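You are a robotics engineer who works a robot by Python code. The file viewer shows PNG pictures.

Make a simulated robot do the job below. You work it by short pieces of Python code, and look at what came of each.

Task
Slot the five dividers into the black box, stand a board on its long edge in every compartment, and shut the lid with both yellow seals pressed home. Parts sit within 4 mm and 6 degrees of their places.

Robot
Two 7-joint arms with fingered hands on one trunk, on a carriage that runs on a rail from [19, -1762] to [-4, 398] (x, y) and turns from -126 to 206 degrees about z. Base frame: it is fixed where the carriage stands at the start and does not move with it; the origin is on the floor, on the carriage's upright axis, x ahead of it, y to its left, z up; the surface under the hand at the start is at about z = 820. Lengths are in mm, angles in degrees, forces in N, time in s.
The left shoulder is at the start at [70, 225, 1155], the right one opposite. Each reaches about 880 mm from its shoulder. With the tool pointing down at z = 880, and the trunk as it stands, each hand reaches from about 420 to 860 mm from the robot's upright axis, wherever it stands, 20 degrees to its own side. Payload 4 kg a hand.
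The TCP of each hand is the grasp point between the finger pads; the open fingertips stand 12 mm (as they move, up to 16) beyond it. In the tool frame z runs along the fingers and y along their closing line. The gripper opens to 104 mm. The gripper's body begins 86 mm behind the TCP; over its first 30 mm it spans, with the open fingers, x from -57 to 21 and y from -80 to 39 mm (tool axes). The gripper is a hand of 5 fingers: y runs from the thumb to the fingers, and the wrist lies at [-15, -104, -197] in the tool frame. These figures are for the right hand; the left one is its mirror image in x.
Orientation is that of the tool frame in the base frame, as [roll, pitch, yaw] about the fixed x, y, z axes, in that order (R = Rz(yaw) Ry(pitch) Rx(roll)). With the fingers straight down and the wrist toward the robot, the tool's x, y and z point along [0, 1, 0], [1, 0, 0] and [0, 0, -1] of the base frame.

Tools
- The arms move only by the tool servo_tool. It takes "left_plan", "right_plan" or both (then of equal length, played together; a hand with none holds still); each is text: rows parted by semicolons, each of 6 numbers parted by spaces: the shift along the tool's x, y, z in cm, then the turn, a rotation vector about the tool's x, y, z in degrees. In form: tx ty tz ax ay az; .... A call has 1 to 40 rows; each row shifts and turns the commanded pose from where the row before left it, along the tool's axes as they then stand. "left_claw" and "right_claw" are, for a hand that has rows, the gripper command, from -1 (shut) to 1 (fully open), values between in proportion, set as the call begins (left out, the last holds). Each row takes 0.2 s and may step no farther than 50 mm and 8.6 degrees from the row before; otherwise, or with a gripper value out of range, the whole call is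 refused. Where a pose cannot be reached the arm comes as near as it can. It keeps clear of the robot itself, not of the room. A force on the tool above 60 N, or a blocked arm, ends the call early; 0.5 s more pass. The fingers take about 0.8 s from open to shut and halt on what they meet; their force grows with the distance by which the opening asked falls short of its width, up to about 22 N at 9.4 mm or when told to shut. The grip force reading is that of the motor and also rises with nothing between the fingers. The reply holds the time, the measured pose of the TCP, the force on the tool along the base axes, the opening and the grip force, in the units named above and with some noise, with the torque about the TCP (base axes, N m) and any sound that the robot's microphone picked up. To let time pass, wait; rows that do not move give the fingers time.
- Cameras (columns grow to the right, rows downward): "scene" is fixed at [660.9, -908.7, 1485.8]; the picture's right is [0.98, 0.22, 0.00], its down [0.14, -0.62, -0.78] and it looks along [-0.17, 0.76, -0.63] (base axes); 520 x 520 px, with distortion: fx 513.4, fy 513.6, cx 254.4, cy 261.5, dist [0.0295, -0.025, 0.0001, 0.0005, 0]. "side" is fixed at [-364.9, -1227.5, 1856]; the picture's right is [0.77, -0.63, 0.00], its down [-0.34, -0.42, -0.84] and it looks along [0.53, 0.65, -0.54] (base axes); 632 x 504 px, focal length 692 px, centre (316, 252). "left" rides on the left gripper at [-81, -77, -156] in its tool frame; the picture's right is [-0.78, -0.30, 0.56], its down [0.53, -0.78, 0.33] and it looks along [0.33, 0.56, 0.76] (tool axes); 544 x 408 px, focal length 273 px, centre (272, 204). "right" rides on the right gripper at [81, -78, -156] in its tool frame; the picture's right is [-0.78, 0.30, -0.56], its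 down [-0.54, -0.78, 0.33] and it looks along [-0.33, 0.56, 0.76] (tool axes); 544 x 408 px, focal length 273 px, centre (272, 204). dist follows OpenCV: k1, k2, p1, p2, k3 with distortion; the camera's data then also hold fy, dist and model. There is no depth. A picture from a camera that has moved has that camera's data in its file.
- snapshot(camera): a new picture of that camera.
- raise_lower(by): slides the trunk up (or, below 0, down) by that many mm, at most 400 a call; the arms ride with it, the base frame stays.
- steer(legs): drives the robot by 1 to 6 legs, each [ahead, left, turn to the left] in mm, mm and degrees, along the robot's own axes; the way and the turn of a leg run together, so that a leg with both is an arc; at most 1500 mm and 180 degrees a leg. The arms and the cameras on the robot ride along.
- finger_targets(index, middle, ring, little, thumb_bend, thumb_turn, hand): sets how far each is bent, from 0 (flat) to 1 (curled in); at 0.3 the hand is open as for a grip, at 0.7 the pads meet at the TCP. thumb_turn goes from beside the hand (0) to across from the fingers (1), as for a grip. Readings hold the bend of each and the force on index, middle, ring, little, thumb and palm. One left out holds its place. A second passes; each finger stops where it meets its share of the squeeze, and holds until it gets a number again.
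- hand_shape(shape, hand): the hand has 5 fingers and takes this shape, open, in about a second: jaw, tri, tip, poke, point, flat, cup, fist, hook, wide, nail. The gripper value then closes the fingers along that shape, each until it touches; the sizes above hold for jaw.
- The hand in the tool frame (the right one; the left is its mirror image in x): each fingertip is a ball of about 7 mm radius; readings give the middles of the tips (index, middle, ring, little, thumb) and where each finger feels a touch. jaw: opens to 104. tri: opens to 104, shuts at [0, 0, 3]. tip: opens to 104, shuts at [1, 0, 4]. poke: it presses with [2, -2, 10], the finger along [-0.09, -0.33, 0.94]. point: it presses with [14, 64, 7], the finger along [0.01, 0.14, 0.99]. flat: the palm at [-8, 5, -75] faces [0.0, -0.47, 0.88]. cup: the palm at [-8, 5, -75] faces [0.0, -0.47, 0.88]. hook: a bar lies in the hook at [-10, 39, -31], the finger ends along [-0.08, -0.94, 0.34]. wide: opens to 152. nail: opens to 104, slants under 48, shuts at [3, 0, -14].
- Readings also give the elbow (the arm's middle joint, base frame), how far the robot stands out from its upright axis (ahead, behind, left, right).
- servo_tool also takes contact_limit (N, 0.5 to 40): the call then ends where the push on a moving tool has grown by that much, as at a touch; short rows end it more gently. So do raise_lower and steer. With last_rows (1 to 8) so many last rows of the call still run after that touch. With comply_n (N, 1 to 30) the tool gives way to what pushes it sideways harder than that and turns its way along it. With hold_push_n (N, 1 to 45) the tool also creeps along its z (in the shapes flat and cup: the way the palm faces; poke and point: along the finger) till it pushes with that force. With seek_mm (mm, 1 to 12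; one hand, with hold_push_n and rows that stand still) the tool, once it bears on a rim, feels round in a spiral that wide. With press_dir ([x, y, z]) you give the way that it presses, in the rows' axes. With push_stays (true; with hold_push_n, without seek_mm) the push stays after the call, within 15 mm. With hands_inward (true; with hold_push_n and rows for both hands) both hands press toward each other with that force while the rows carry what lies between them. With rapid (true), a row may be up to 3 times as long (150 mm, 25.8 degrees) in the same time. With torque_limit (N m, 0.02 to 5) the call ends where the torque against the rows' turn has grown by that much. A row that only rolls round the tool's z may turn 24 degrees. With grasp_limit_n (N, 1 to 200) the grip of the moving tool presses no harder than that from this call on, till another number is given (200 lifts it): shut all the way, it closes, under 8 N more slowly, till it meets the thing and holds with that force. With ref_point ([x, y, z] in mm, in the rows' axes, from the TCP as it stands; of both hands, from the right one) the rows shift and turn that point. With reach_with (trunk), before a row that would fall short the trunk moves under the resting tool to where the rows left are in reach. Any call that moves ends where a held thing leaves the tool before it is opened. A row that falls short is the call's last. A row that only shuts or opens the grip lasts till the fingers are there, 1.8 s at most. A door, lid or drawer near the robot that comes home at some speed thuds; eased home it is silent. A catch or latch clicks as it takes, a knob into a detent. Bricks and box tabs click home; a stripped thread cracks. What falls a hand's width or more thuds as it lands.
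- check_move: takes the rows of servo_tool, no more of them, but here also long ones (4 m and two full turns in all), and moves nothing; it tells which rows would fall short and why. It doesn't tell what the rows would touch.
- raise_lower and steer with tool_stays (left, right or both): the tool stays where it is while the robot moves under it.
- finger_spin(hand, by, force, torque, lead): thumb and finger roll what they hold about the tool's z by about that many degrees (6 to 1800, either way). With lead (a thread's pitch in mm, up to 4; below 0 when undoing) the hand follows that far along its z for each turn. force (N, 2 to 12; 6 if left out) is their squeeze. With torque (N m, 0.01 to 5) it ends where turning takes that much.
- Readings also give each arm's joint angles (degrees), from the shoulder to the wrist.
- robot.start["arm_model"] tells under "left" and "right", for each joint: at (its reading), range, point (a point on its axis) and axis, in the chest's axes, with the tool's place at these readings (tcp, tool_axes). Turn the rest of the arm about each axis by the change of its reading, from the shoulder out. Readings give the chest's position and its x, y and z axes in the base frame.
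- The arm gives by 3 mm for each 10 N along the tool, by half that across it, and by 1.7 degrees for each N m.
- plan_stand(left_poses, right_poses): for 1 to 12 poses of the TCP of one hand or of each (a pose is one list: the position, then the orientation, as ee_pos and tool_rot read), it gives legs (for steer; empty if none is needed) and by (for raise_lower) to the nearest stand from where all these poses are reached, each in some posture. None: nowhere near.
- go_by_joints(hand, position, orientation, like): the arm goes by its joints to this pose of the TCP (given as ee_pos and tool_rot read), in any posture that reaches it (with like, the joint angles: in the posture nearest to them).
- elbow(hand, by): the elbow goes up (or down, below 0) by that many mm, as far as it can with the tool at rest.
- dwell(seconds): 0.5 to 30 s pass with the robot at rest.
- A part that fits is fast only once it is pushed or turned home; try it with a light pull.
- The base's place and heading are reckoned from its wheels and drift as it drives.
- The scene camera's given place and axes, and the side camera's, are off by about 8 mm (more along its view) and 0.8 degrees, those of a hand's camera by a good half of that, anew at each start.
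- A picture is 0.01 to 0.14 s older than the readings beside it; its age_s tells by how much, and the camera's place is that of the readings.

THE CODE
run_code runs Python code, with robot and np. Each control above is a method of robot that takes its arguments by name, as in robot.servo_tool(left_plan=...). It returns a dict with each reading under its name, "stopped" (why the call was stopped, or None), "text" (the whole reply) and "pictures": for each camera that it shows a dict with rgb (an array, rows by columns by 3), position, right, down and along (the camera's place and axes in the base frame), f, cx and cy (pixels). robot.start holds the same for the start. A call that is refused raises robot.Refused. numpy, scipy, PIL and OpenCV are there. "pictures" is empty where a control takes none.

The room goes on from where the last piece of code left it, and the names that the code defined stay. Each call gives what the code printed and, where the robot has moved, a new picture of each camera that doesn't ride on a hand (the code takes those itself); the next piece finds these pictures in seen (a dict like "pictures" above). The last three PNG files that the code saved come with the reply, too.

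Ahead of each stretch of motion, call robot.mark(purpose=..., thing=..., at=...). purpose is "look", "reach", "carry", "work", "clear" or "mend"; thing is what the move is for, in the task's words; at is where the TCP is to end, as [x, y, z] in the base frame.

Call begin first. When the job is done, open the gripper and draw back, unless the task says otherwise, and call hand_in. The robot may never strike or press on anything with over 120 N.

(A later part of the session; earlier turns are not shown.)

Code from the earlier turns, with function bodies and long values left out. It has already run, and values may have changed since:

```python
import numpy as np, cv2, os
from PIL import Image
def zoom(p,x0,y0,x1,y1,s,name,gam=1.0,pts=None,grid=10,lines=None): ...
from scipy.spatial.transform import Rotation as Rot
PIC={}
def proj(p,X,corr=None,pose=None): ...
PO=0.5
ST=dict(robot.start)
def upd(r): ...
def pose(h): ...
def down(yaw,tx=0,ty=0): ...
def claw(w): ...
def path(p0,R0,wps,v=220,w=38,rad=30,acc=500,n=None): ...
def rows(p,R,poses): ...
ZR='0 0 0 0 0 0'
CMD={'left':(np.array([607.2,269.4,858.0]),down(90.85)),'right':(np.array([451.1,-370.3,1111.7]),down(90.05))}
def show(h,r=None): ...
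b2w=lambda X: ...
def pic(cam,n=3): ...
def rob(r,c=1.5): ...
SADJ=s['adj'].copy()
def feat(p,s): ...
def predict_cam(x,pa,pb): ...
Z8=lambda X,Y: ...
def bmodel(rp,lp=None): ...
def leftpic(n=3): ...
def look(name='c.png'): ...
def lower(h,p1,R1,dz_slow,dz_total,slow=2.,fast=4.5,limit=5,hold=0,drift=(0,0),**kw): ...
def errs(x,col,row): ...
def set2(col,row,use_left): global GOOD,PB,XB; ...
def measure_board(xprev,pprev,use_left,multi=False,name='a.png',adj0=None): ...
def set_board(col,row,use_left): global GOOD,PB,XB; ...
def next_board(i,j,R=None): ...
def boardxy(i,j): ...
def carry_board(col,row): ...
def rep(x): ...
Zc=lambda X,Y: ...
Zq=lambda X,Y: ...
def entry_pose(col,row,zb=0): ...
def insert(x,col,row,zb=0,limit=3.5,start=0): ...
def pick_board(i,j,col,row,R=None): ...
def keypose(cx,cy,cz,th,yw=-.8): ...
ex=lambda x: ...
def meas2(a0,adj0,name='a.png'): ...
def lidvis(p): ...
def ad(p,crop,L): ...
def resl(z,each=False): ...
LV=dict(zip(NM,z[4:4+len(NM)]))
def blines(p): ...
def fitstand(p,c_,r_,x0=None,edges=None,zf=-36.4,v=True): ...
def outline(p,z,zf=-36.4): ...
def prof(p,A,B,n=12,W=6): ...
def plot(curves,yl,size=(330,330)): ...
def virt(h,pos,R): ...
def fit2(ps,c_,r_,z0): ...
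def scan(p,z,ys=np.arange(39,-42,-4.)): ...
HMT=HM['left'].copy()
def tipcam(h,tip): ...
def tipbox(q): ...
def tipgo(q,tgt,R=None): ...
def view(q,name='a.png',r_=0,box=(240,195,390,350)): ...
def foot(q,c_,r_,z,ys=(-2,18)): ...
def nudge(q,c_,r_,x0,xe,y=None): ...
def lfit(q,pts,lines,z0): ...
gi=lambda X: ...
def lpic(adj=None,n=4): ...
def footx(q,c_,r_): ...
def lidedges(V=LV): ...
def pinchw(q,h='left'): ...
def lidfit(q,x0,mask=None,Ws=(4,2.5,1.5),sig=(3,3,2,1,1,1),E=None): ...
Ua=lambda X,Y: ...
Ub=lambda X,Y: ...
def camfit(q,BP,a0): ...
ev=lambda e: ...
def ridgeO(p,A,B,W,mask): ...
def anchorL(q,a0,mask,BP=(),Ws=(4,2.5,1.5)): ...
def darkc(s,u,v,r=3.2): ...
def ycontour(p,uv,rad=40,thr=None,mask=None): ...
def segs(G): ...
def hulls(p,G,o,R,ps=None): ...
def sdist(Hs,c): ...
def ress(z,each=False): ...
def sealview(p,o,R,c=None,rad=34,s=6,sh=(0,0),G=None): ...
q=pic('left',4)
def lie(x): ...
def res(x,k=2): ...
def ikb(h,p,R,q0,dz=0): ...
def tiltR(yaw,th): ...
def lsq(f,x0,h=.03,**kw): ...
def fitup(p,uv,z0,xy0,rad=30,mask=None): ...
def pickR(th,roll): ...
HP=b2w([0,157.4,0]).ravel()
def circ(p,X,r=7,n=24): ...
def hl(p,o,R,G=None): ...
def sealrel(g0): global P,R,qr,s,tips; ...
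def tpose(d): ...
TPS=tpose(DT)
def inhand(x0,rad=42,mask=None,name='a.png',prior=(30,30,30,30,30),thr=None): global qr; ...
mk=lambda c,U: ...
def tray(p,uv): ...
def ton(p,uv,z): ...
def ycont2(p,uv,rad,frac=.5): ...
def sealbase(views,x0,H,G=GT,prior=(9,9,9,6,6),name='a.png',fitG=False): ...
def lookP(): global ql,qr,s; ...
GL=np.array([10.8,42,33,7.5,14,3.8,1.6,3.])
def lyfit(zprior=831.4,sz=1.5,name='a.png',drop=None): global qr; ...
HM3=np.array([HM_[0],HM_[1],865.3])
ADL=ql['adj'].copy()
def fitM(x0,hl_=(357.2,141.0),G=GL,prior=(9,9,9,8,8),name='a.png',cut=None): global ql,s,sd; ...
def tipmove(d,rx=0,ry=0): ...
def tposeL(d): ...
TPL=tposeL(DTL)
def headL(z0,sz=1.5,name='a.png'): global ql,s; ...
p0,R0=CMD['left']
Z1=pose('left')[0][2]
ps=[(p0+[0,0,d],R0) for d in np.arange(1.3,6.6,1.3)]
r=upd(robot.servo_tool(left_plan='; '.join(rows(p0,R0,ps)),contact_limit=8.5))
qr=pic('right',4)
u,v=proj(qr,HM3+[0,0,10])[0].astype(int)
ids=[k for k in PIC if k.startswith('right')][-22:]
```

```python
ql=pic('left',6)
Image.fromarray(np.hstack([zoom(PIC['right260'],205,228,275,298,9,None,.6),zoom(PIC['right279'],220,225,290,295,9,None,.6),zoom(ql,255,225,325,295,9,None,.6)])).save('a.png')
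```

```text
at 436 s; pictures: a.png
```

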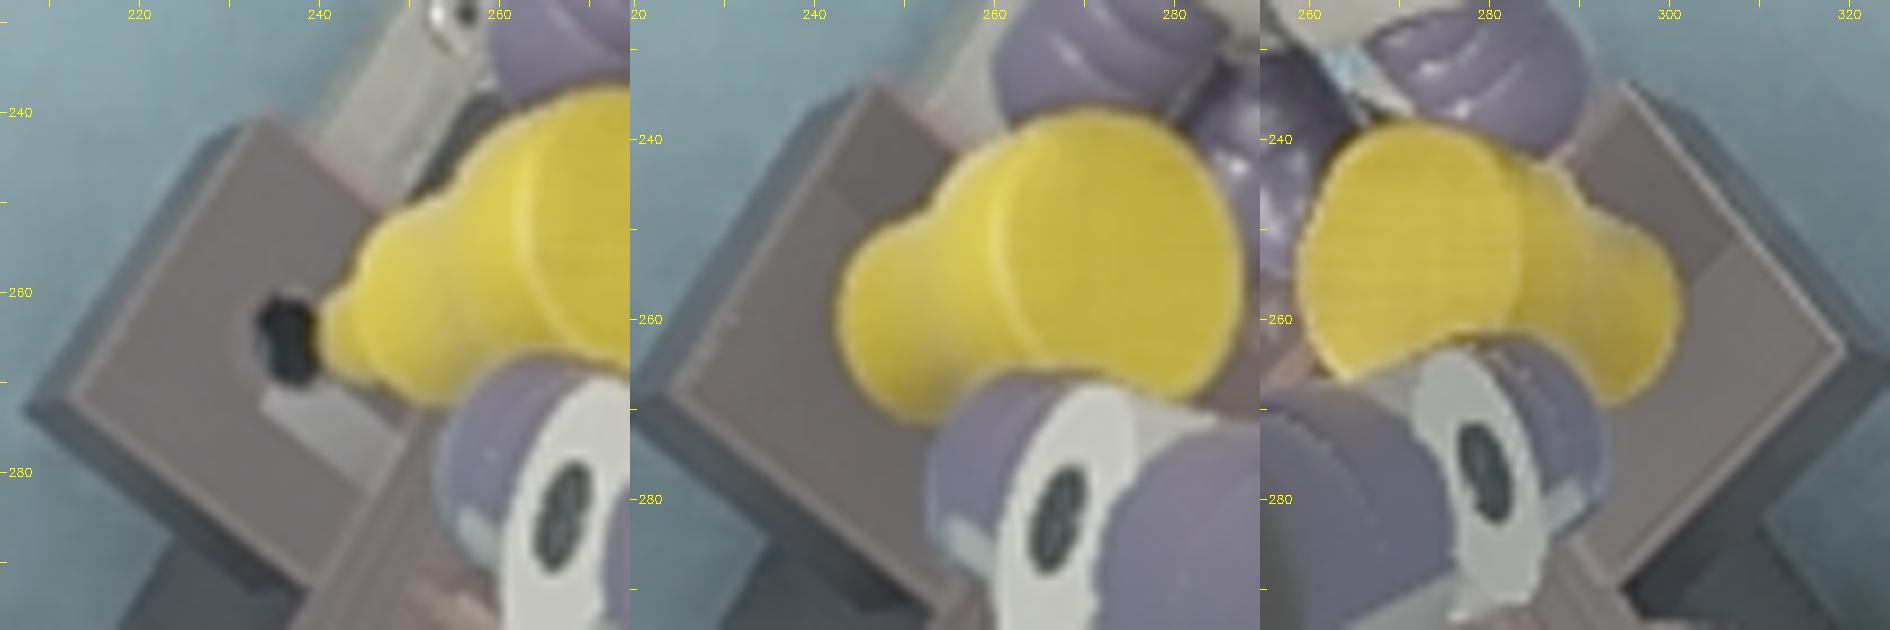

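```python
def ton2(p,ps,uv,z):
    t,R=ps; d=R@np.array([(uv[0]+PO-p['cx'])/p['f'],(uv[1]+PO-p['cy'])/p['f'],1]); return t+d*(z-t[2])/d[2]
def frame(p,ps,A,B,z,toward):
    a,b=ton2(p,ps,A,z),ton2(p,ps,B,z); e=(b-a)/np.linalg.norm(b-a); n=np.array([-e[1],e[0],0]); n*=np.sign(n[0]*toward); return (a+b)/2,e,n,np.linalg.norm(b-a)
p=PIC['right260']; m,e,n,w=frame(p,TPS,(234.3,240.),(211.8,271.8),55,-1); h=ton2(p,TPS,(237.2,265.4),55.8); dn,de=(h-m)@n,(h-m)@e; print('width',w,'hole from end',dn,de)
Rs=Rot.from_euler('x',180,degrees=True); ims=[]
for p,ps,A,B,z,tw,keep in ((PIC['right279'],TPS,(247.,233.3),(223.6,267.8),26.5,-1,lambda c:(c[:,0]<252)&(c[:,1]<270)),(ql,TPL,(295.2,233.6),(319.7,263.5),30,1,lambda c:(c[:,0]>292)&(c[:,1]<268))):
    m,e,n,w=frame(p,ps,A,B,z,tw); hc=m+dn*n; c=ycont2(p,(272,255),45); c=c[keep(c)]
    r_=lsq(lambda x:np.r_[rob(sdist(hulls(p,np.r_[GL[:4],14,1,.5,.5],hc+e*x[1]+[0,0,14-x[0]],Rs,ps=ps),c)/.4,2),x[1]/1.],[0,0]); print('width',round(w,1),'shoulder above tab',r_.x)
    L=[(h[i],h[(i+1)%len(h)]) for h in hulls(p,GL,hc+e*r_.x[1]+[0,0,14-r_.x[0]],Rs,ps=ps)[:2] for i in range(len(h))]; x0=220 if tw<0 else 255; ims.append(zoom(p,x0,225,x0+70,295,10,None,.6,lines=L,pts=c[::3]))
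Image.fromarray(np.hstack(ims)).save('a.png')
```

```text
width 32.62640075336748 hole from end 14.454561807560726 -1.2243081360531507
width 31.9 shoulder above tab [-0.7 -2.5]
width 32.2 shoulder above tab [ 1.8 -0.8]
at 436 s; pictures: a.png
```

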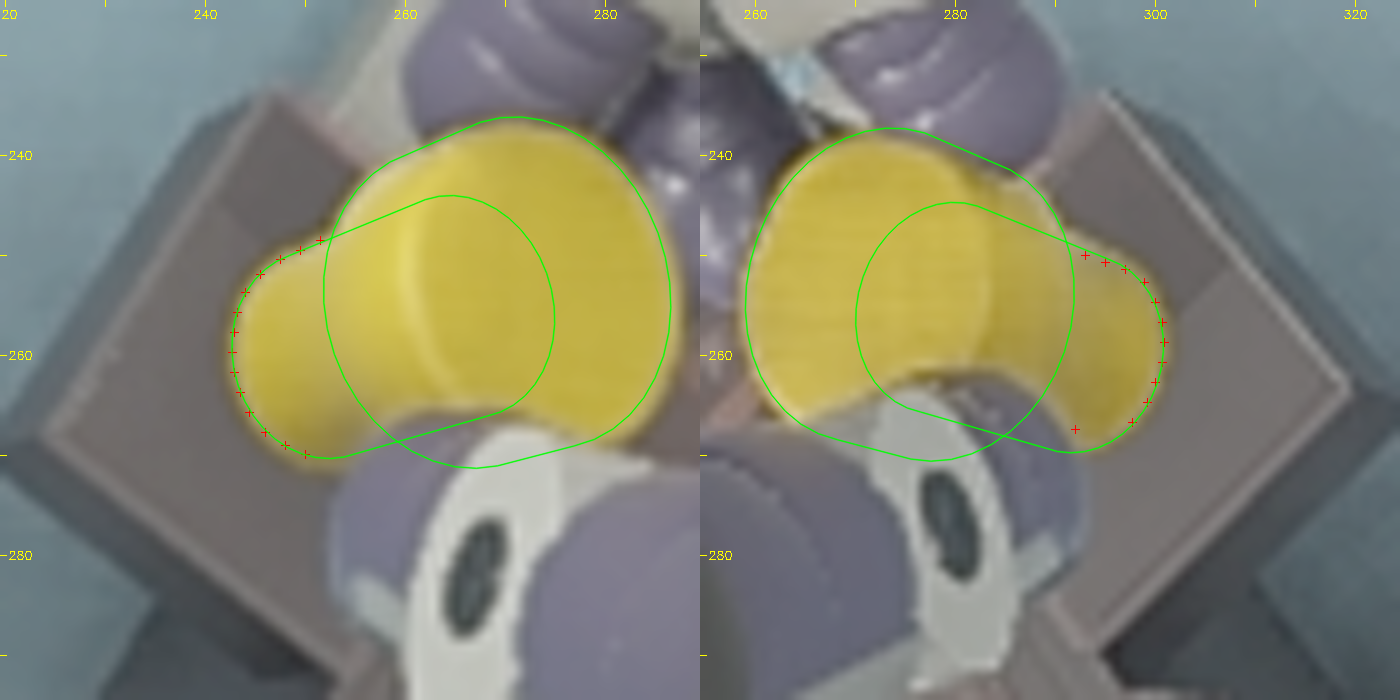

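```python
qr=pic('right',8); s=pic('scene',8); s['adj']=SADJ
Image.fromarray(np.hstack([zoom(qr,180,345,240,402,14,None,.55),zoom(s,245,278,283,316,21,None,.6)])).save('a.png')
```

```text
at 436 s; pictures: a.png
```

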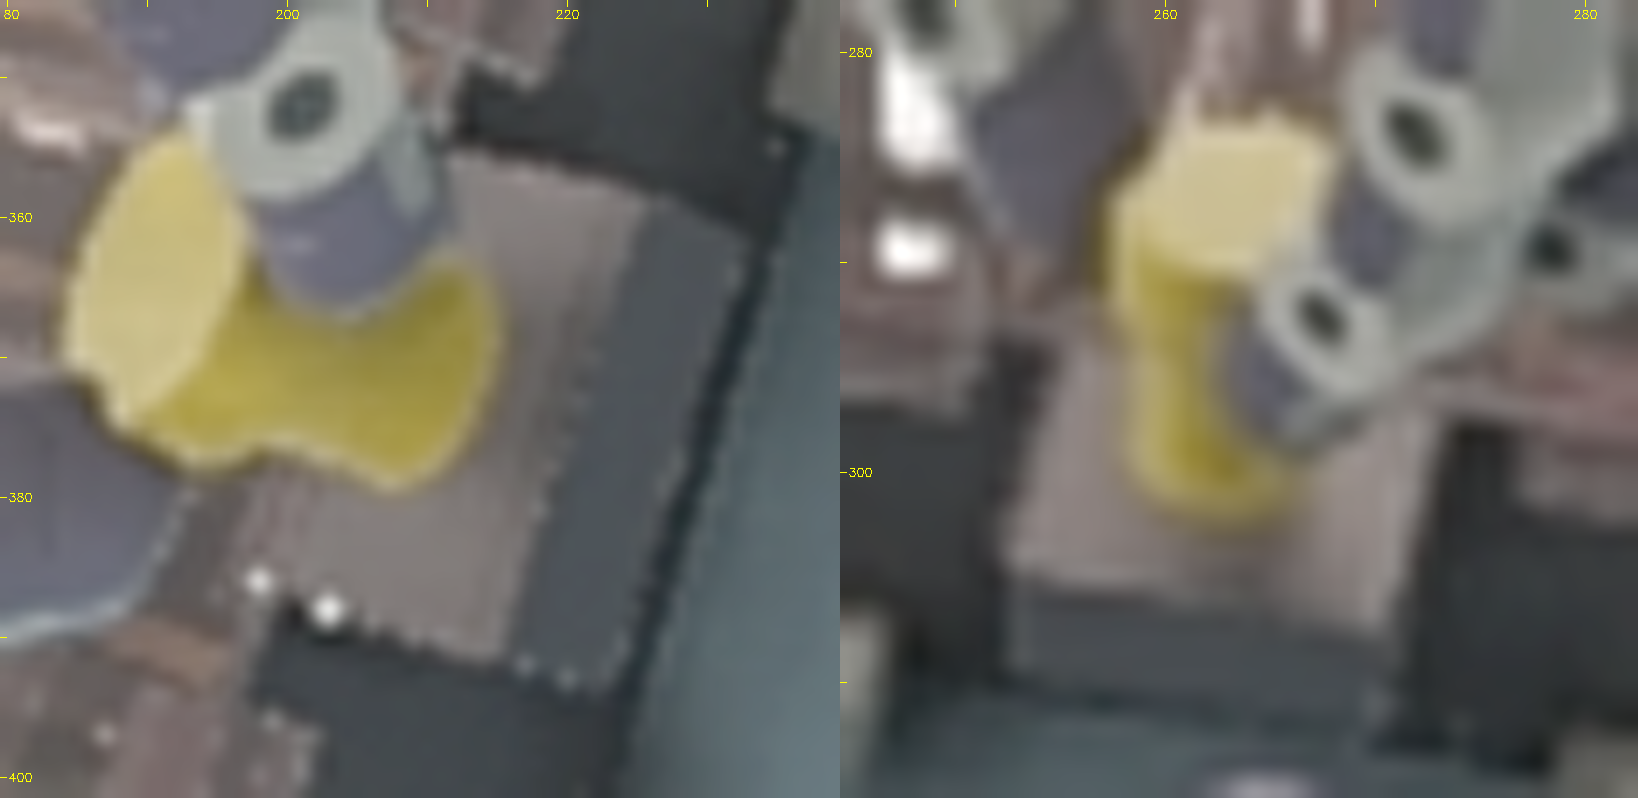

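```python
E=np.array([b2w([16.2,-157.4-14.4,0]).ravel(),b2w([-16.2,-157.4-14.4,0]).ravel()]); obs=np.array([[226.0,359.0],[215.3,391.6]])
sh=(obs-proj(qr,E)).mean(0); print(obs-proj(qr,E))
c=ycont2(qr,(200,368),25); cb=c[(c[:,0]>205)&(c[:,1]>365)]; ct=c[(c[:,0]<190)&(c[:,1]<370)]
for nm,cc in (('shoulder',cb),('top',ct)):
    r_=lsq(lambda x:np.r_[rob(sdist(hulls(qr,np.r_[GL[:4],14,1,.5,.5],HM3+[x[1],0,x[0]-14],Rot.identity()),cc-sh)/.4,2),x[1]/1.],[0,0]); print(nm,r_.x)
L=[(a+sh,b+sh) for a,b in hl(qr,HM3-[0,0,14],Rot.identity(),np.r_[GL[:4],14,1,.5,.5])]+[tuple(proj(qr,E)+sh),tuple(proj(qr,E+[0,0,2.8])+sh)]
zoom(qr,180,345,240,402,14,'a.png',.55,lines=L)
```

```text
[[2.4 1.3]
 [2.7 0.6]]
shoulder [ 1.4 -0.3]
top [2.2 0.9]
at 436 s; pictures: a.png
```

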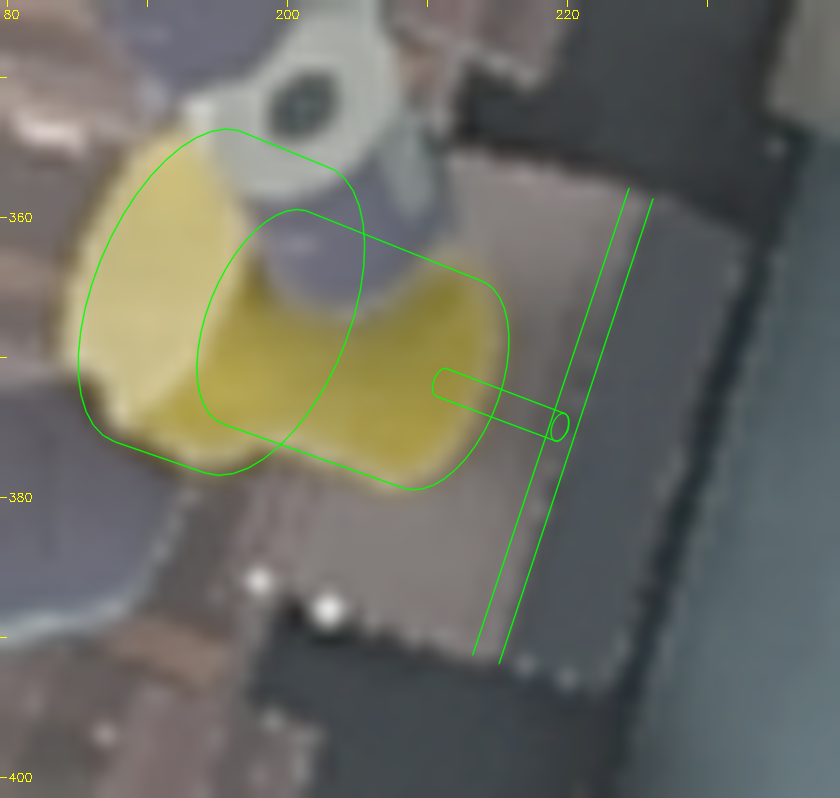

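```python
def gapM(name='a.png'):
    global qr,ql,s
    qr=pic('right',8); ql=pic('left',6); s=pic('scene',6); s['adj']=SADJ
    sh=np.array([2.55,.95])+ (E0-proj(qr,E)).mean(0)
    c=ycont2(qr,(200,368),25); cb=c[(c[:,0]>205)&(c[:,1]>365)]; ct=c[(c[:,0]<191)&(c[:,1]<370)]
    print([round(lsq(lambda x:np.r_[rob(sdist(hulls(qr,np.r_[GL[:4],14,1,.5,.5],HM3+[x[1],0,x[0]-14],Rot.identity()),cc-sh)/.4,2),x[1]/1.],[0,0]).x[0],1) for cc in (cb,ct)])
    L=[(a+sh,b+sh) for a,b in hl(qr,HM3-[0,0,14],Rot.identity(),np.r_[GL[:4],14,1,.5,.5])]+[tuple(proj(qr,E)+sh),tuple(proj(qr,E+[0,0,2.8])+sh)]
    Image.fromarray(np.hstack([zoom(qr,180,345,240,402,12,None,.55,lines=L),zoom(ql,255,225,331,301,9,None,.6),zoom(s,245,278,283,316,18,None,.6)])).save(name)
E0=proj(qr,E); Z1=pose('left')[0][2]
robot.mark(purpose='work',thing='press first yellow seal home',at=[544.3,-252.6,892])
r=upd(robot.servo_tool(left_plan='; '.join([ZR]*8),hold_push_n=20,push_stays=True)); show('left',r); print(ST['left_mean force'],Z1-pose('left')[0][2],ST['left_touch'])
print([l for l in r['text'].split('\n') if not l.startswith(('left_','right_'))][-4:])
gapM()
```

```text
left t 437.3 pos [544.9, -253.1, 891.8] rot [179.1, 0.2, 74.5] F [-1.0, -2.9, 20.4] T [-0.01, 0.02, 0.02] w 10.8 ff [17.0, 15.7, 0.1, 0.0, 24.7, 0.0] stop None
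[-0.89, -2.86, 14.08] 2.0 [[-6.6, 8.5, 4.0], [6.9, 7.7, 2.7], None, None, [1.1, -11.0, 2.9]]
['robot x, y, heading: [0.0, -0.3, 0.1]', 'stands out: [657.0, 228.0, 619.0, 1984.0]', 'chest position: [-2.1, -0.0, 1157.3]', 'chest axes: [[1.0, 0.0, 0.0023], [0.0, 1.0, -0.0006], [-0.0023, 0.0006, 1.0]]']
[np.float64(-1.9), np.float64(-1.3)]
at 437 s; pictures: scene, side
```

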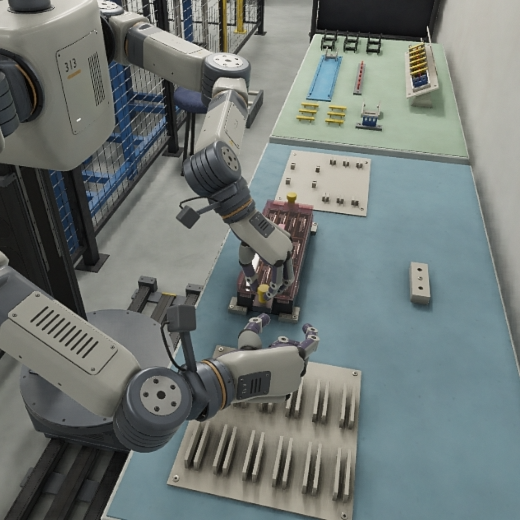

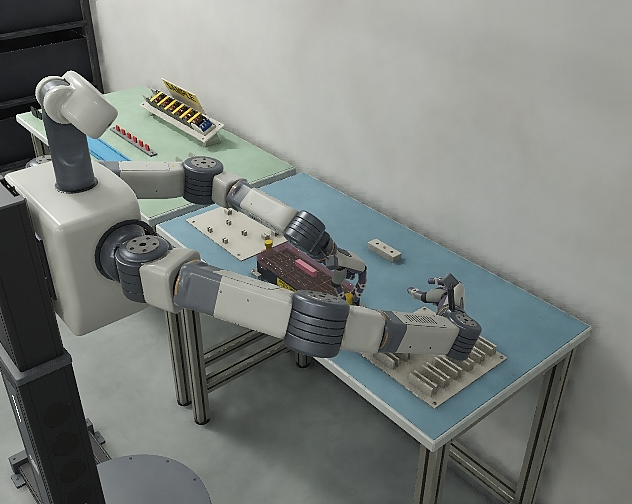

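```python
gapM('d.png')
Image.open('d.png').save('e.png')
```

```text
[np.float64(-1.9), np.float64(-1.3)]
at 437 s; pictures: none, as the robot has not moved
```

View e.png

```text
The path e.png is not an absolute path, it should start with `/`. Maybe you meant /e.png?
```

```python
import os
print(os.getcwd(),[(f,os.path.getsize(f)) for f in os.listdir('.') if f.endswith('.png')][:20])
Image.fromarray(np.array(Image.open('d.png'))[:,:1368]).save('f.png')
```

```text
/workdir/runs/start0 [('a.png', 779350), ('c.png', 615249), ('d.png', 780309), ('e.png', 780309), ('b.png', 357237)]
at 437 s; pictures: f.png
```

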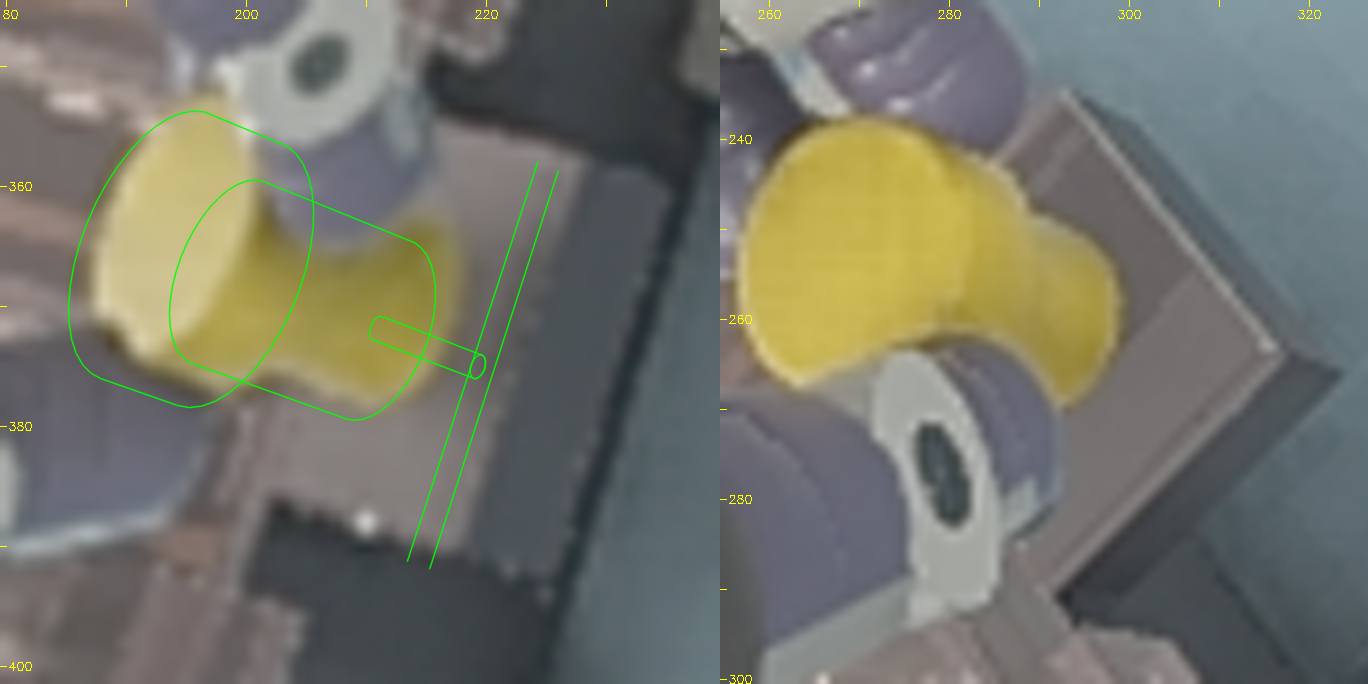

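```python
p0,R0=pose('left'); 
robot.mark(purpose='work',thing='light pull on first yellow seal',at=[544.3,-252.6,894.5])
ps=[(p0+[0,0,d],R0) for d in (2.5,5,7.5,10,12,13.5,15,16.2,17.4,18.6)]
r=upd(robot.servo_tool(left_plan='; '.join(rows(p0,R0,ps)),contact_limit=23.5)); show('left',r); CMD['left']=pose('left')
print(ST['left_touch'])
qr=pic('right',6); ql=pic('left',6)
Image.fromarray(np.hstack([zoom(qr,180,345,240,402,12,None,.55),zoom(ql,255,225,331,301,9,None,.6)])).save('g.png')
```

```text
left t 439.9 pos [545.1, -253.5, 896.3] rot [179.8, 0.0, 74.6] F [-0.6, -2.0, -0.9] T [-0.06, -0.02, 0.02] w 10.6 ff [13.9, 11.6, 0.0, 0.0, 19.2, 0.0] stop None
[[-5.9, 7.4, 3.8], [7.0, 8.4, 4.2], None, None, [1.2, -11.2, 3.2]]
at 440 s; pictures: scene, side, g.png
```

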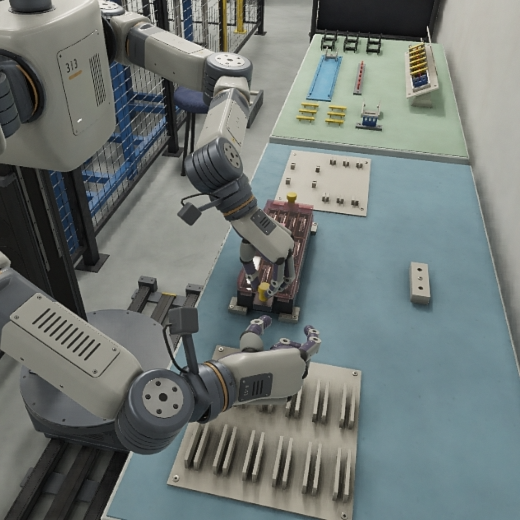

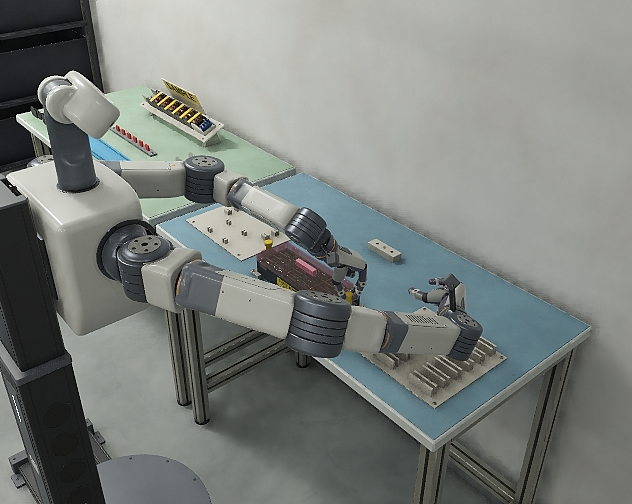

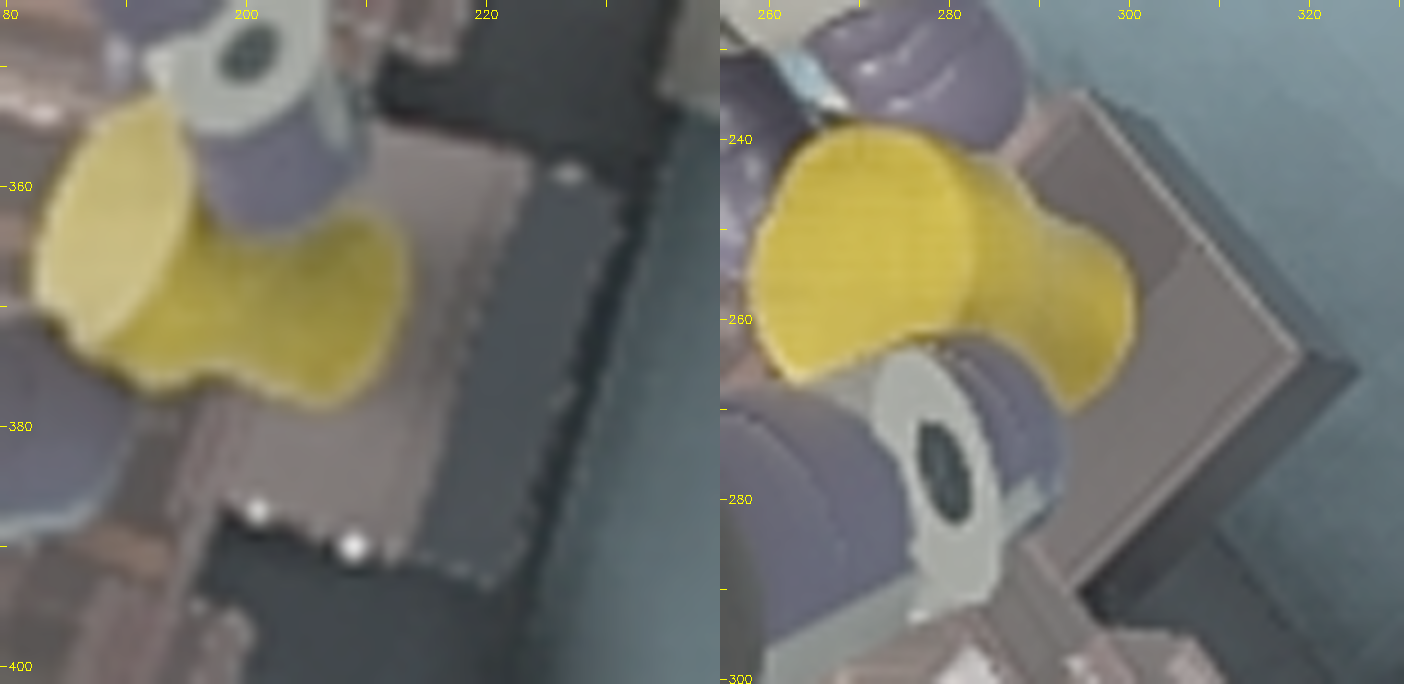

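```python
s=pic('scene',8); ids=[k for k in PIC if k.startswith('scene')][-9:]; print(ids)
def regshift(a,b,box):
    x0,y0,x1,y1=box; A=cv2.cvtColor(a['rgb'],cv2.COLOR_RGB2GRAY).astype(np.float32) if a['rgb'].dtype==np.uint8 else a['rgb'].mean(2).astype(np.float32); B=cv2.cvtColor(b['rgb'],cv2.COLOR_RGB2GRAY).astype(np.float32) if b['rgb'].dtype==np.uint8 else b['rgb'].mean(2).astype(np.float32)
    W=np.array([[1,0,x0],[0,1,y0]],np.float32)
    try: cc,W=cv2.findTransformECC(A[y0:y1,x0:x1],B,W,cv2.MOTION_TRANSLATION,(3,60,1e-5),None,1); return np.round([W[0,2]-x0,W[1,2]-y0],2).tolist()
    except Exception as e: return None
ref=PIC[ids[0]]
for k in ids[1:]: print(k,'near end R',regshift(ref,PIC[k],(276,293,296,305)),'near end L',regshift(ref,PIC[k],(234,287,250,300)),'far seal',regshift(ref,PIC[k],(283,190,312,212)),'block',regshift(ref,PIC[k],(402,256,438,310)))
```

```text
['scene324', 'scene326', 'scene328', 'scene330', 'scene332', 'scene336', 'scene339', 'scene342', 'scene345']
scene326 near end R [0.009999999776482582, 0.009999999776482582] near end L [0.0, -0.009999999776482582] far seal [0.009999999776482582, 0.0] block [-0.0, -0.0]
scene328 near end R [-0.029999999329447746, 0.3100000023841858] near end L [0.3499999940395355, 0.05999999865889549] far seal [0.0, 0.009999999776482582] block [0.019999999552965164, 0.0]
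scene330 near end R [0.09000000357627869, 0.27000001072883606] near end L [0.25999999046325684, 0.10999999940395355] far seal [0.009999999776482582, 0.019999999552965164] block [0.0, -0.0]
scene332 near end R [0.3199999928474426, -0.07999999821186066] near end L [0.5199999809265137, -0.17000000178813934] far seal [0.029999999329447746, 0.009999999776482582] block [0.009999999776482582, 0.0]
scene336 near end R [0.3100000023841858, -0.09000000357627869] near end L [0.5199999809265137, -0.18000000715255737] far seal [0.05999999865889549, 0.009999999776482582] block [0.009999999776482582, 0.0]
scene339 near end R [0.20999999344348907, 0.2800000011920929] near end L [-0.12999999523162842, -0.03999999910593033] far seal [0.029999999329447746, 0.03999999910593033] block [-0.009999999776482582, 0.0]
scene342 near end R [0.20999999344348907, 0.25999999046325684] near end L [-0.14000000059604645, -0.05000000074505806] far seal [0.019999999552965164, 0.05000000074505806] block [-0.009999999776482582, 0.0]
scene345 near end R [0.41999998688697815, -1.1200000047683716] near end L [0.6499999761581421, -1.149999976158142] far seal [0.05000000074505806, -0.05999999865889549] block [0.009999999776482582, -0.0]
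at 440 s; pictures: none, as the robot has not moved
```

```python
p0,R0=CMD['left']
robot.mark(purpose='work',thing='set the box end down after the pull on the first yellow seal',at=[544.3,-253.5,893.3])
ps=[(p0+[-min(.8,d*.3),-min(.6,d*.2),-d],R0) for d in (1,2,3,4,5,6,7)]
r=upd(robot.servo_tool(left_plan='; '.join(rows(p0,R0,ps)),contact_limit=3)); show('left',r); CMD['left']=pose('left')
s=pic('scene',8); k=s['id']
print('near end R',regshift(ref,PIC[k],(276,293,296,305)),'near end L',regshift(ref,PIC[k],(234,287,250,300)),'far seal',regshift(ref,PIC[k],(283,190,312,212)))
```

```text
left t 442.0 pos [544.3, -253.5, 892.9] rot [179.8, 0.0, 74.6] F [0.7, -0.6, 0.5] T [-0.05, -0.01, -0.02] w 10.6 ff [13.0, 11.4, 0.1, 0.0, 19.6, 0.0] stop stopped in row 7 (left hand): the force on the tool changed by as much as was asked; the commanded pose now lies on the row's line, as far along as the tool got
   > stopped in row 7 (left hand): the force on the tool changed by as much as was asked; the commanded pose now lies on the row's line, as far along as the tool got
near end R [0.11999999731779099, 0.2800000011920929] near end L [0.25999999046325684, 0.09000000357627869] far seal [0.03999999910593033, 0.029999999329447746]
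at 442 s; pictures: scene, side
```

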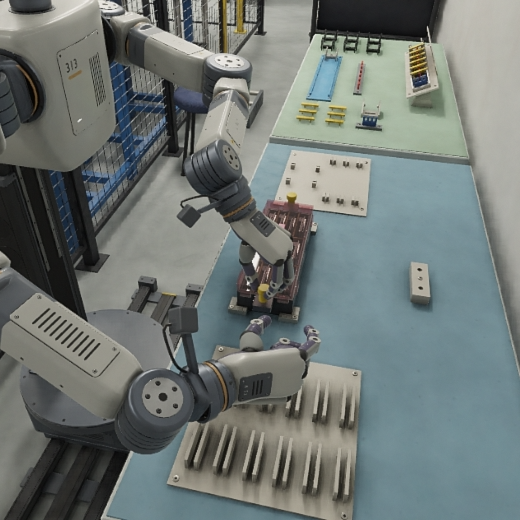

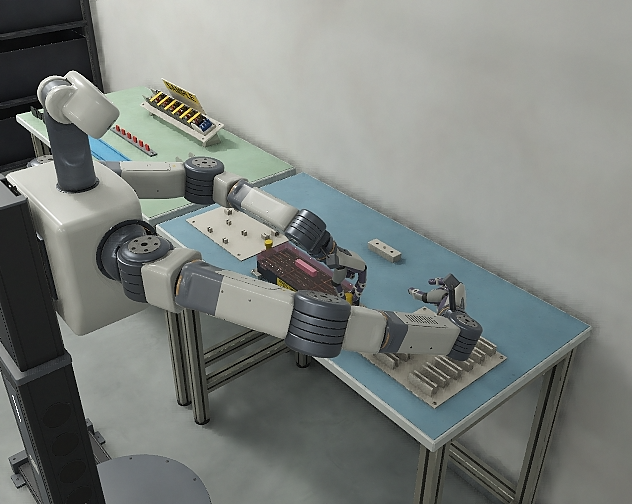

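```python
p0,R0=CMD['left']; endL=np.array([632,-135,985.])
robot.mark(purpose='clear',thing='first yellow seal',at=endL.tolist())
ps=[(p0,R0)]*3+path(p0,R0,[(p0+[0,0,50],None),(endL,down(10))],170,38,25,350)
pl='; '.join(rows(p0,R0,ps)+[ZR]); print(robot.check_move(left_plan=pl)['text'].split('\n')[0])
r=upd(robot.servo_tool(left_plan=pl,left_claw=claw(46))); show('left',r); CMD['left']=ps[-1]
ql=pic('left',8); s=pic('scene',8); s['adj']=SADJ; qr=pic('right',6); sd=pic('side',6)
anchorL(ql,ADL.copy(),HMT)
Image.fromarray(np.hstack([zoom(ql,290,120,544,408,4,None,.65),zoom(s,222,185,318,329,8,None,.7)])).save('h.png')
print([ (k,np.round(PIC[k]['tcp'],0).tolist()) for k in PIC if k.startswith('left')][-45:])
```

```text
every row is in reach
left t 446.5 pos [631.5, -133.4, 984.4] rot [-179.9, -0.1, 10.0] F [-0.3, 0.2, 0.2] T [0.02, 0.01, -0.01] w 45.6 ff [0.0, 0.1, 0.1, 0.0, 0.0, 0.0] stop None
adj [-0.4 -3.8  0.1  0.  -0.   0. ] [(12, -0.0), (14, 0.1), (38, 0.2), (12, 0.0), (12, 0.0), (13, -0.0), (2, 0.1), (18, -0.1), (11, -0.1), (13, -0.1), (33, 0.0), (16, -0.0), (30, 2.0), (39, -0.1)]
Traceback (most recent call last):
  File "code239", line 10, in <module>
    print([ (k,np.round(PIC[k]['tcp'],0).tolist()) for k in PIC if k.startswith('left')][-45:])
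                        ~~~~~~^^^^^^^
KeyError: 'tcp'
at 447 s; pictures: scene, side, h.png
```

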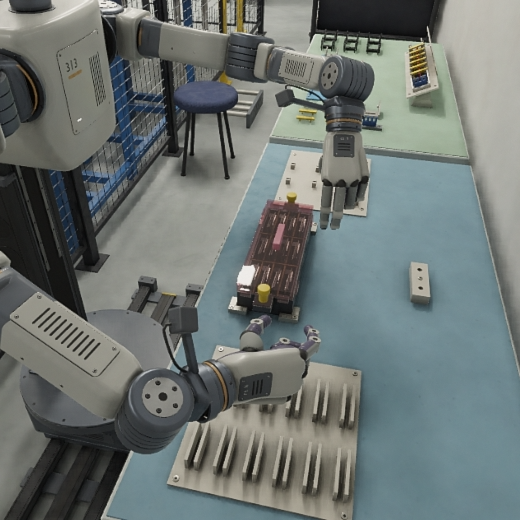

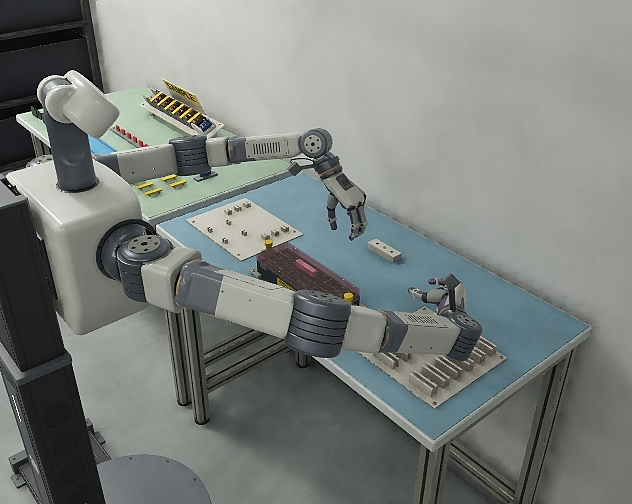

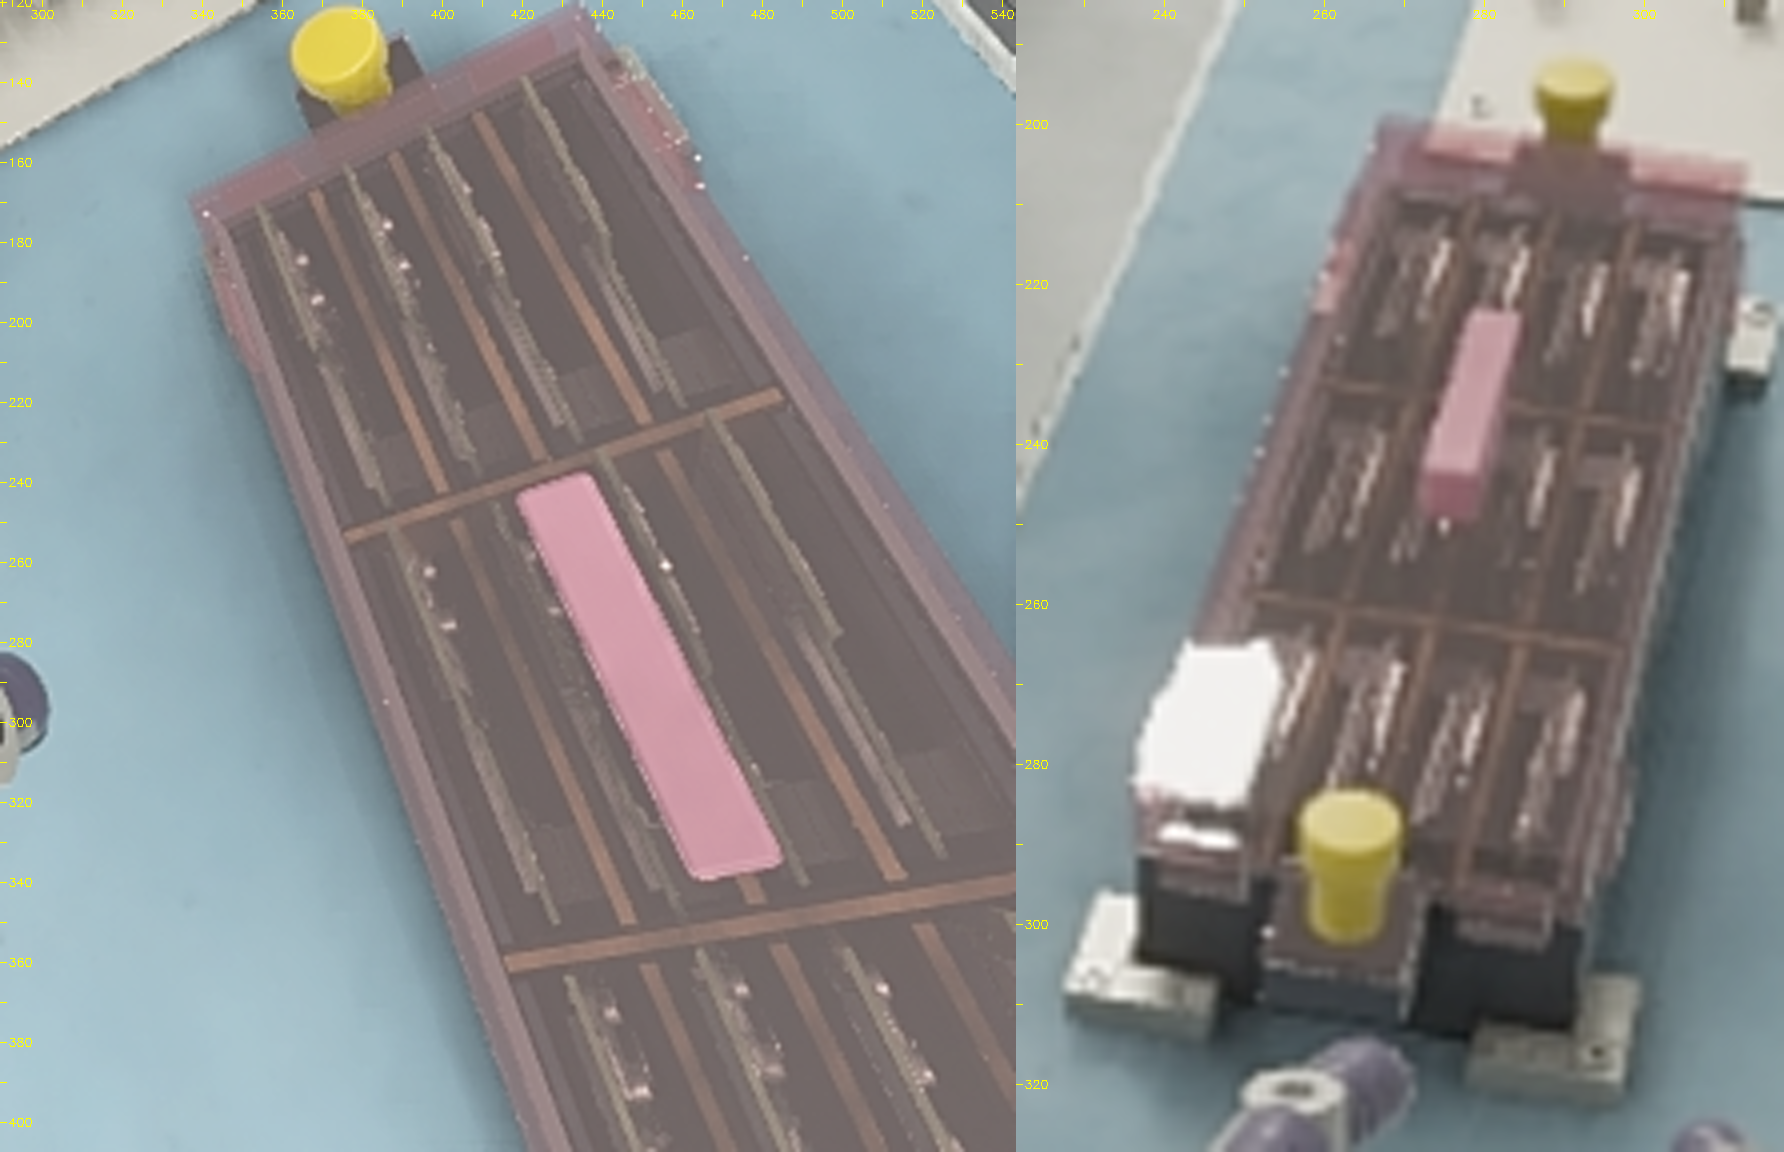

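```python
def rect(p,z,S=4):
    ys,xs=np.meshgrid(np.arange(-175,175,1/S),np.arange(-58,58,1/S)); X=b2w(np.c_[xs.ravel(),ys.ravel(),np.full(xs.size,z)]); U=proj(p,X).astype(np.float32).reshape(xs.shape+(2,))
    im=cv2.remap(p['rgb'].astype(np.float32),U[...,0],U[...,1],cv2.INTER_CUBIC); return im
def st(im):
    g=im[60:-60,200:900]; lo,hi=np.percentile(g,1),np.percentile(g,90); return (np.clip((im-lo)/(hi-lo+25),0,1)**.8*255).astype(np.uint8)
A,B=st(rect(q,5)),st(rect(ql,5))
for im in (A,B):
    for x in (-36,-12,12,36): im[int((x+58)*4),::8]=(0,255,0)
Image.fromarray(np.vstack([A,B])).save('i.png')
old=[PIC[k] for k in PIC if k.startswith('scene')]; o1=PIC[[k for k in PIC if k.startswith('scene') and int(k[5:])<=294][-1]]; print(o1['id'])
d=np.abs(s['rgb'].astype(float)-o1['rgb'].astype(float)); dd=dict(rgb=np.clip(d*5,0,255))
Image.fromarray(np.hstack([zoom(o1,222,185,318,329,6,None,.7),zoom(s,222,185,318,329,6,None,.7),zoom(dd,222,185,318,329,6,None,1)])).save('j.png')
```

```text
scene294
at 447 s; pictures: i.png, j.png
```

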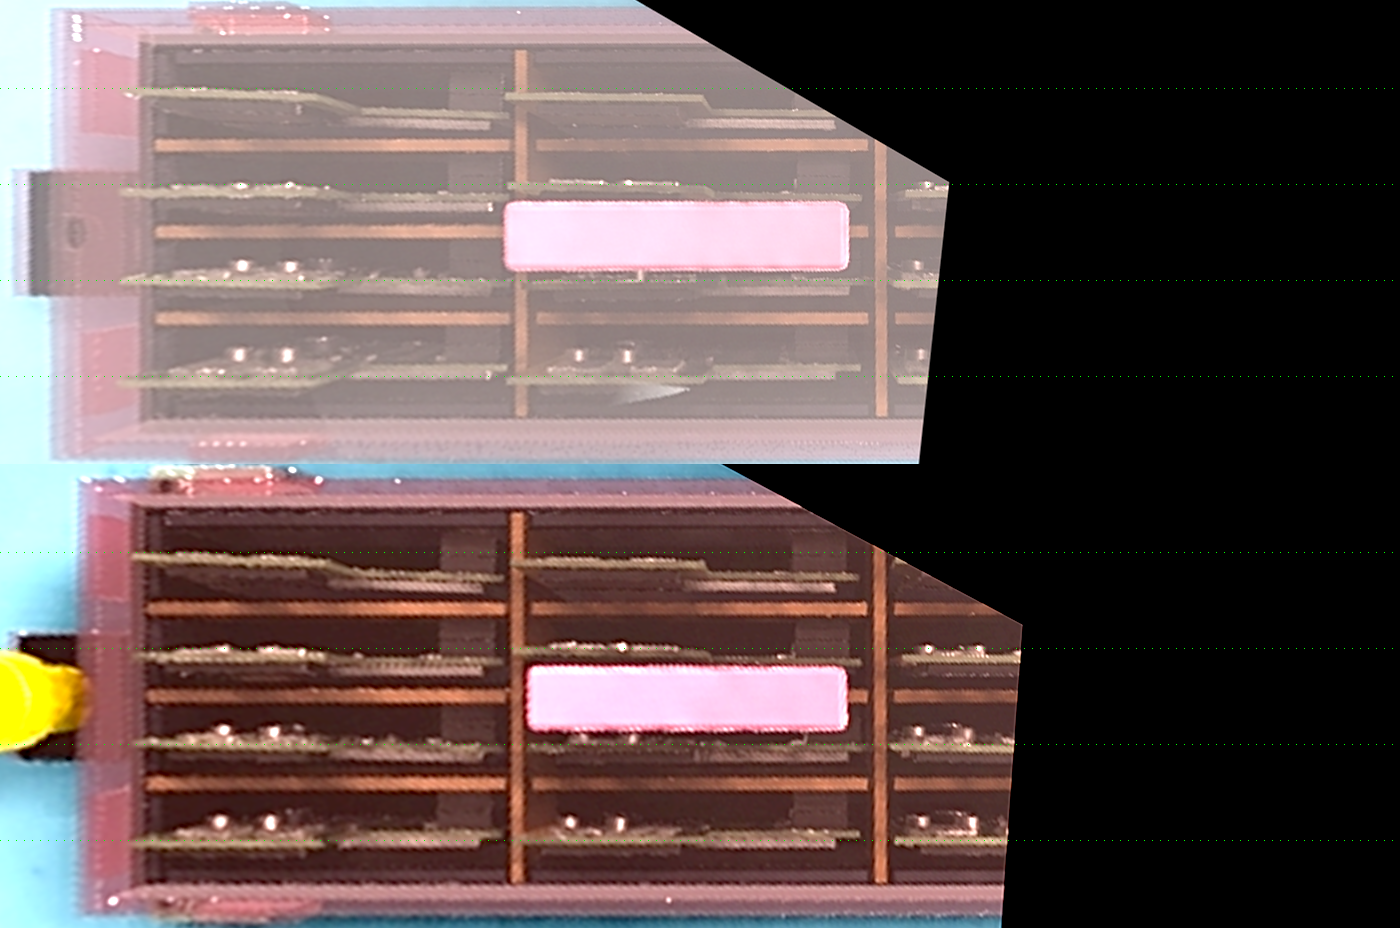

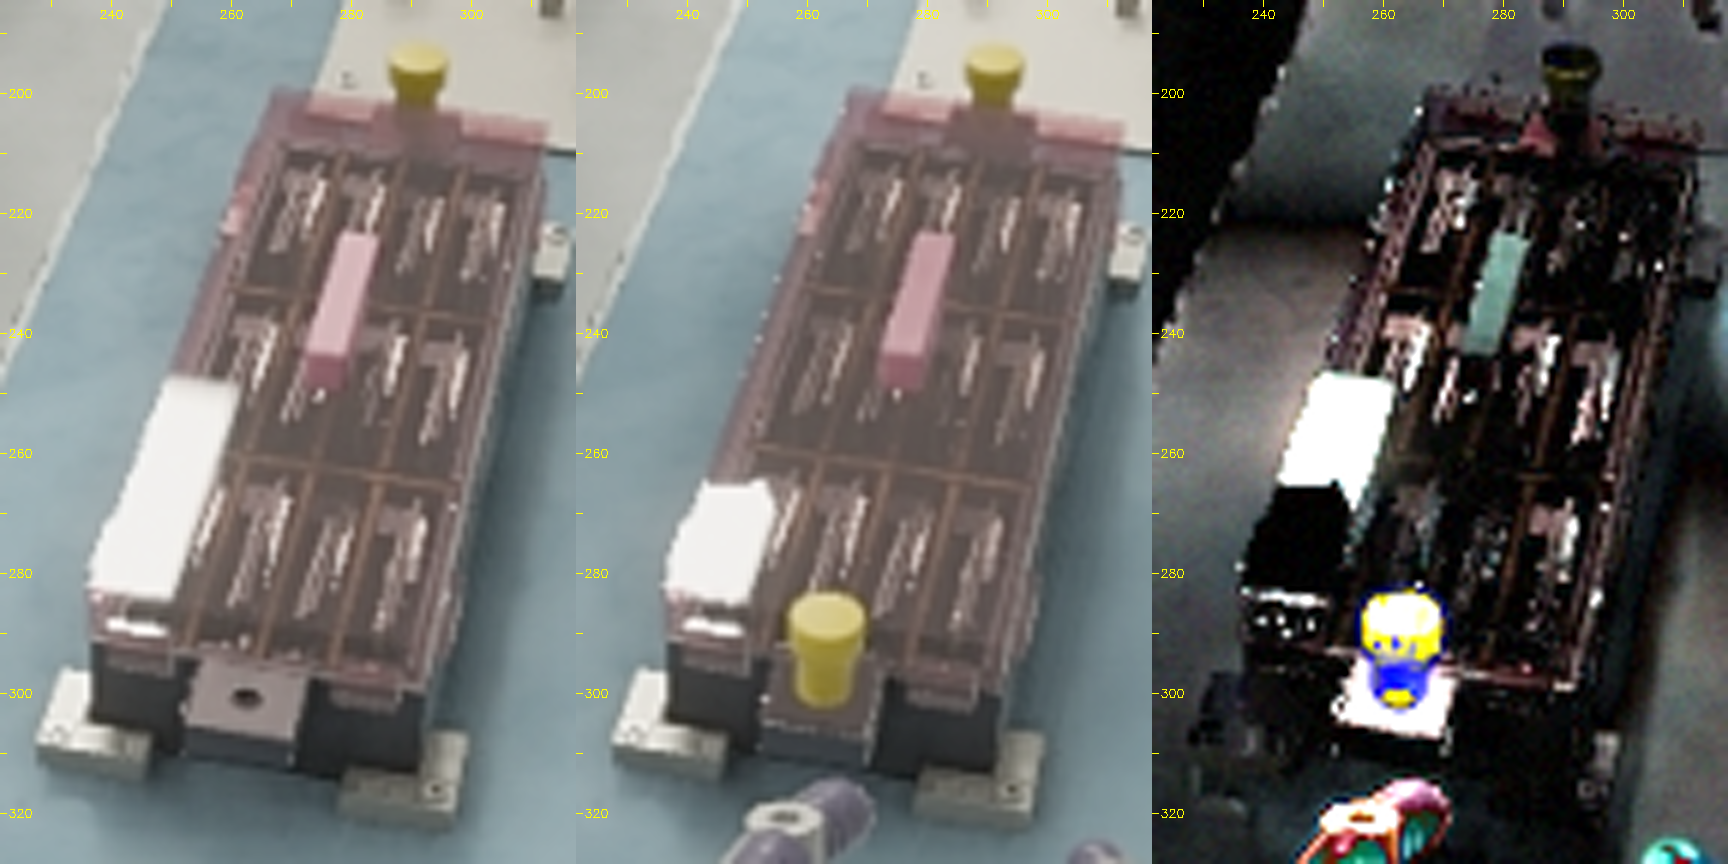

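```python
s=pic('scene',12); s['adj']=SADJ; sd=pic('side',12); qr=pic('right',10)
H3=np.array([HP[0],HP[1],865.3]); ims=[]
for p in (s,sd,qr):
    for H in (HM3,H3):
        u,v=proj(p,H+[0,0,16])[0].astype(int); r_=14 if p is not qr or H is H3 else 28; L=hl(p,H-[0,0,14],Rot.identity(),np.r_[GL[:4],14,1,.5,.5]); sg=-1 if H is HM3 else 1
        C=b2w(np.array([[16,sg*143.2,2.8],[16,sg*171.8,2.8],[-16,sg*171.8,2.8],[-16,sg*143.2,2.8]])); U=proj(p,C); L+=[(U[i],U[i+1]) for i in range(3)]
        C=b2w(np.array([[LV[0] if False else 52.5,sg*143.2,20],[-52.5,sg*143.2,20]])); L+=[tuple(proj(p,C))]
        v=min(v,p['rgb'].shape[0]-r_); ims.append(zoom(p,u-r_,v-r_,u+r_,v+r_,560//(2*r_),None,.6,lines=L))
Image.fromarray(np.vstack([np.hstack(ims[0::2]),np.hstack(ims[1::2])])).save('k.png')
```

```text
at 447 s; pictures: k.png
```

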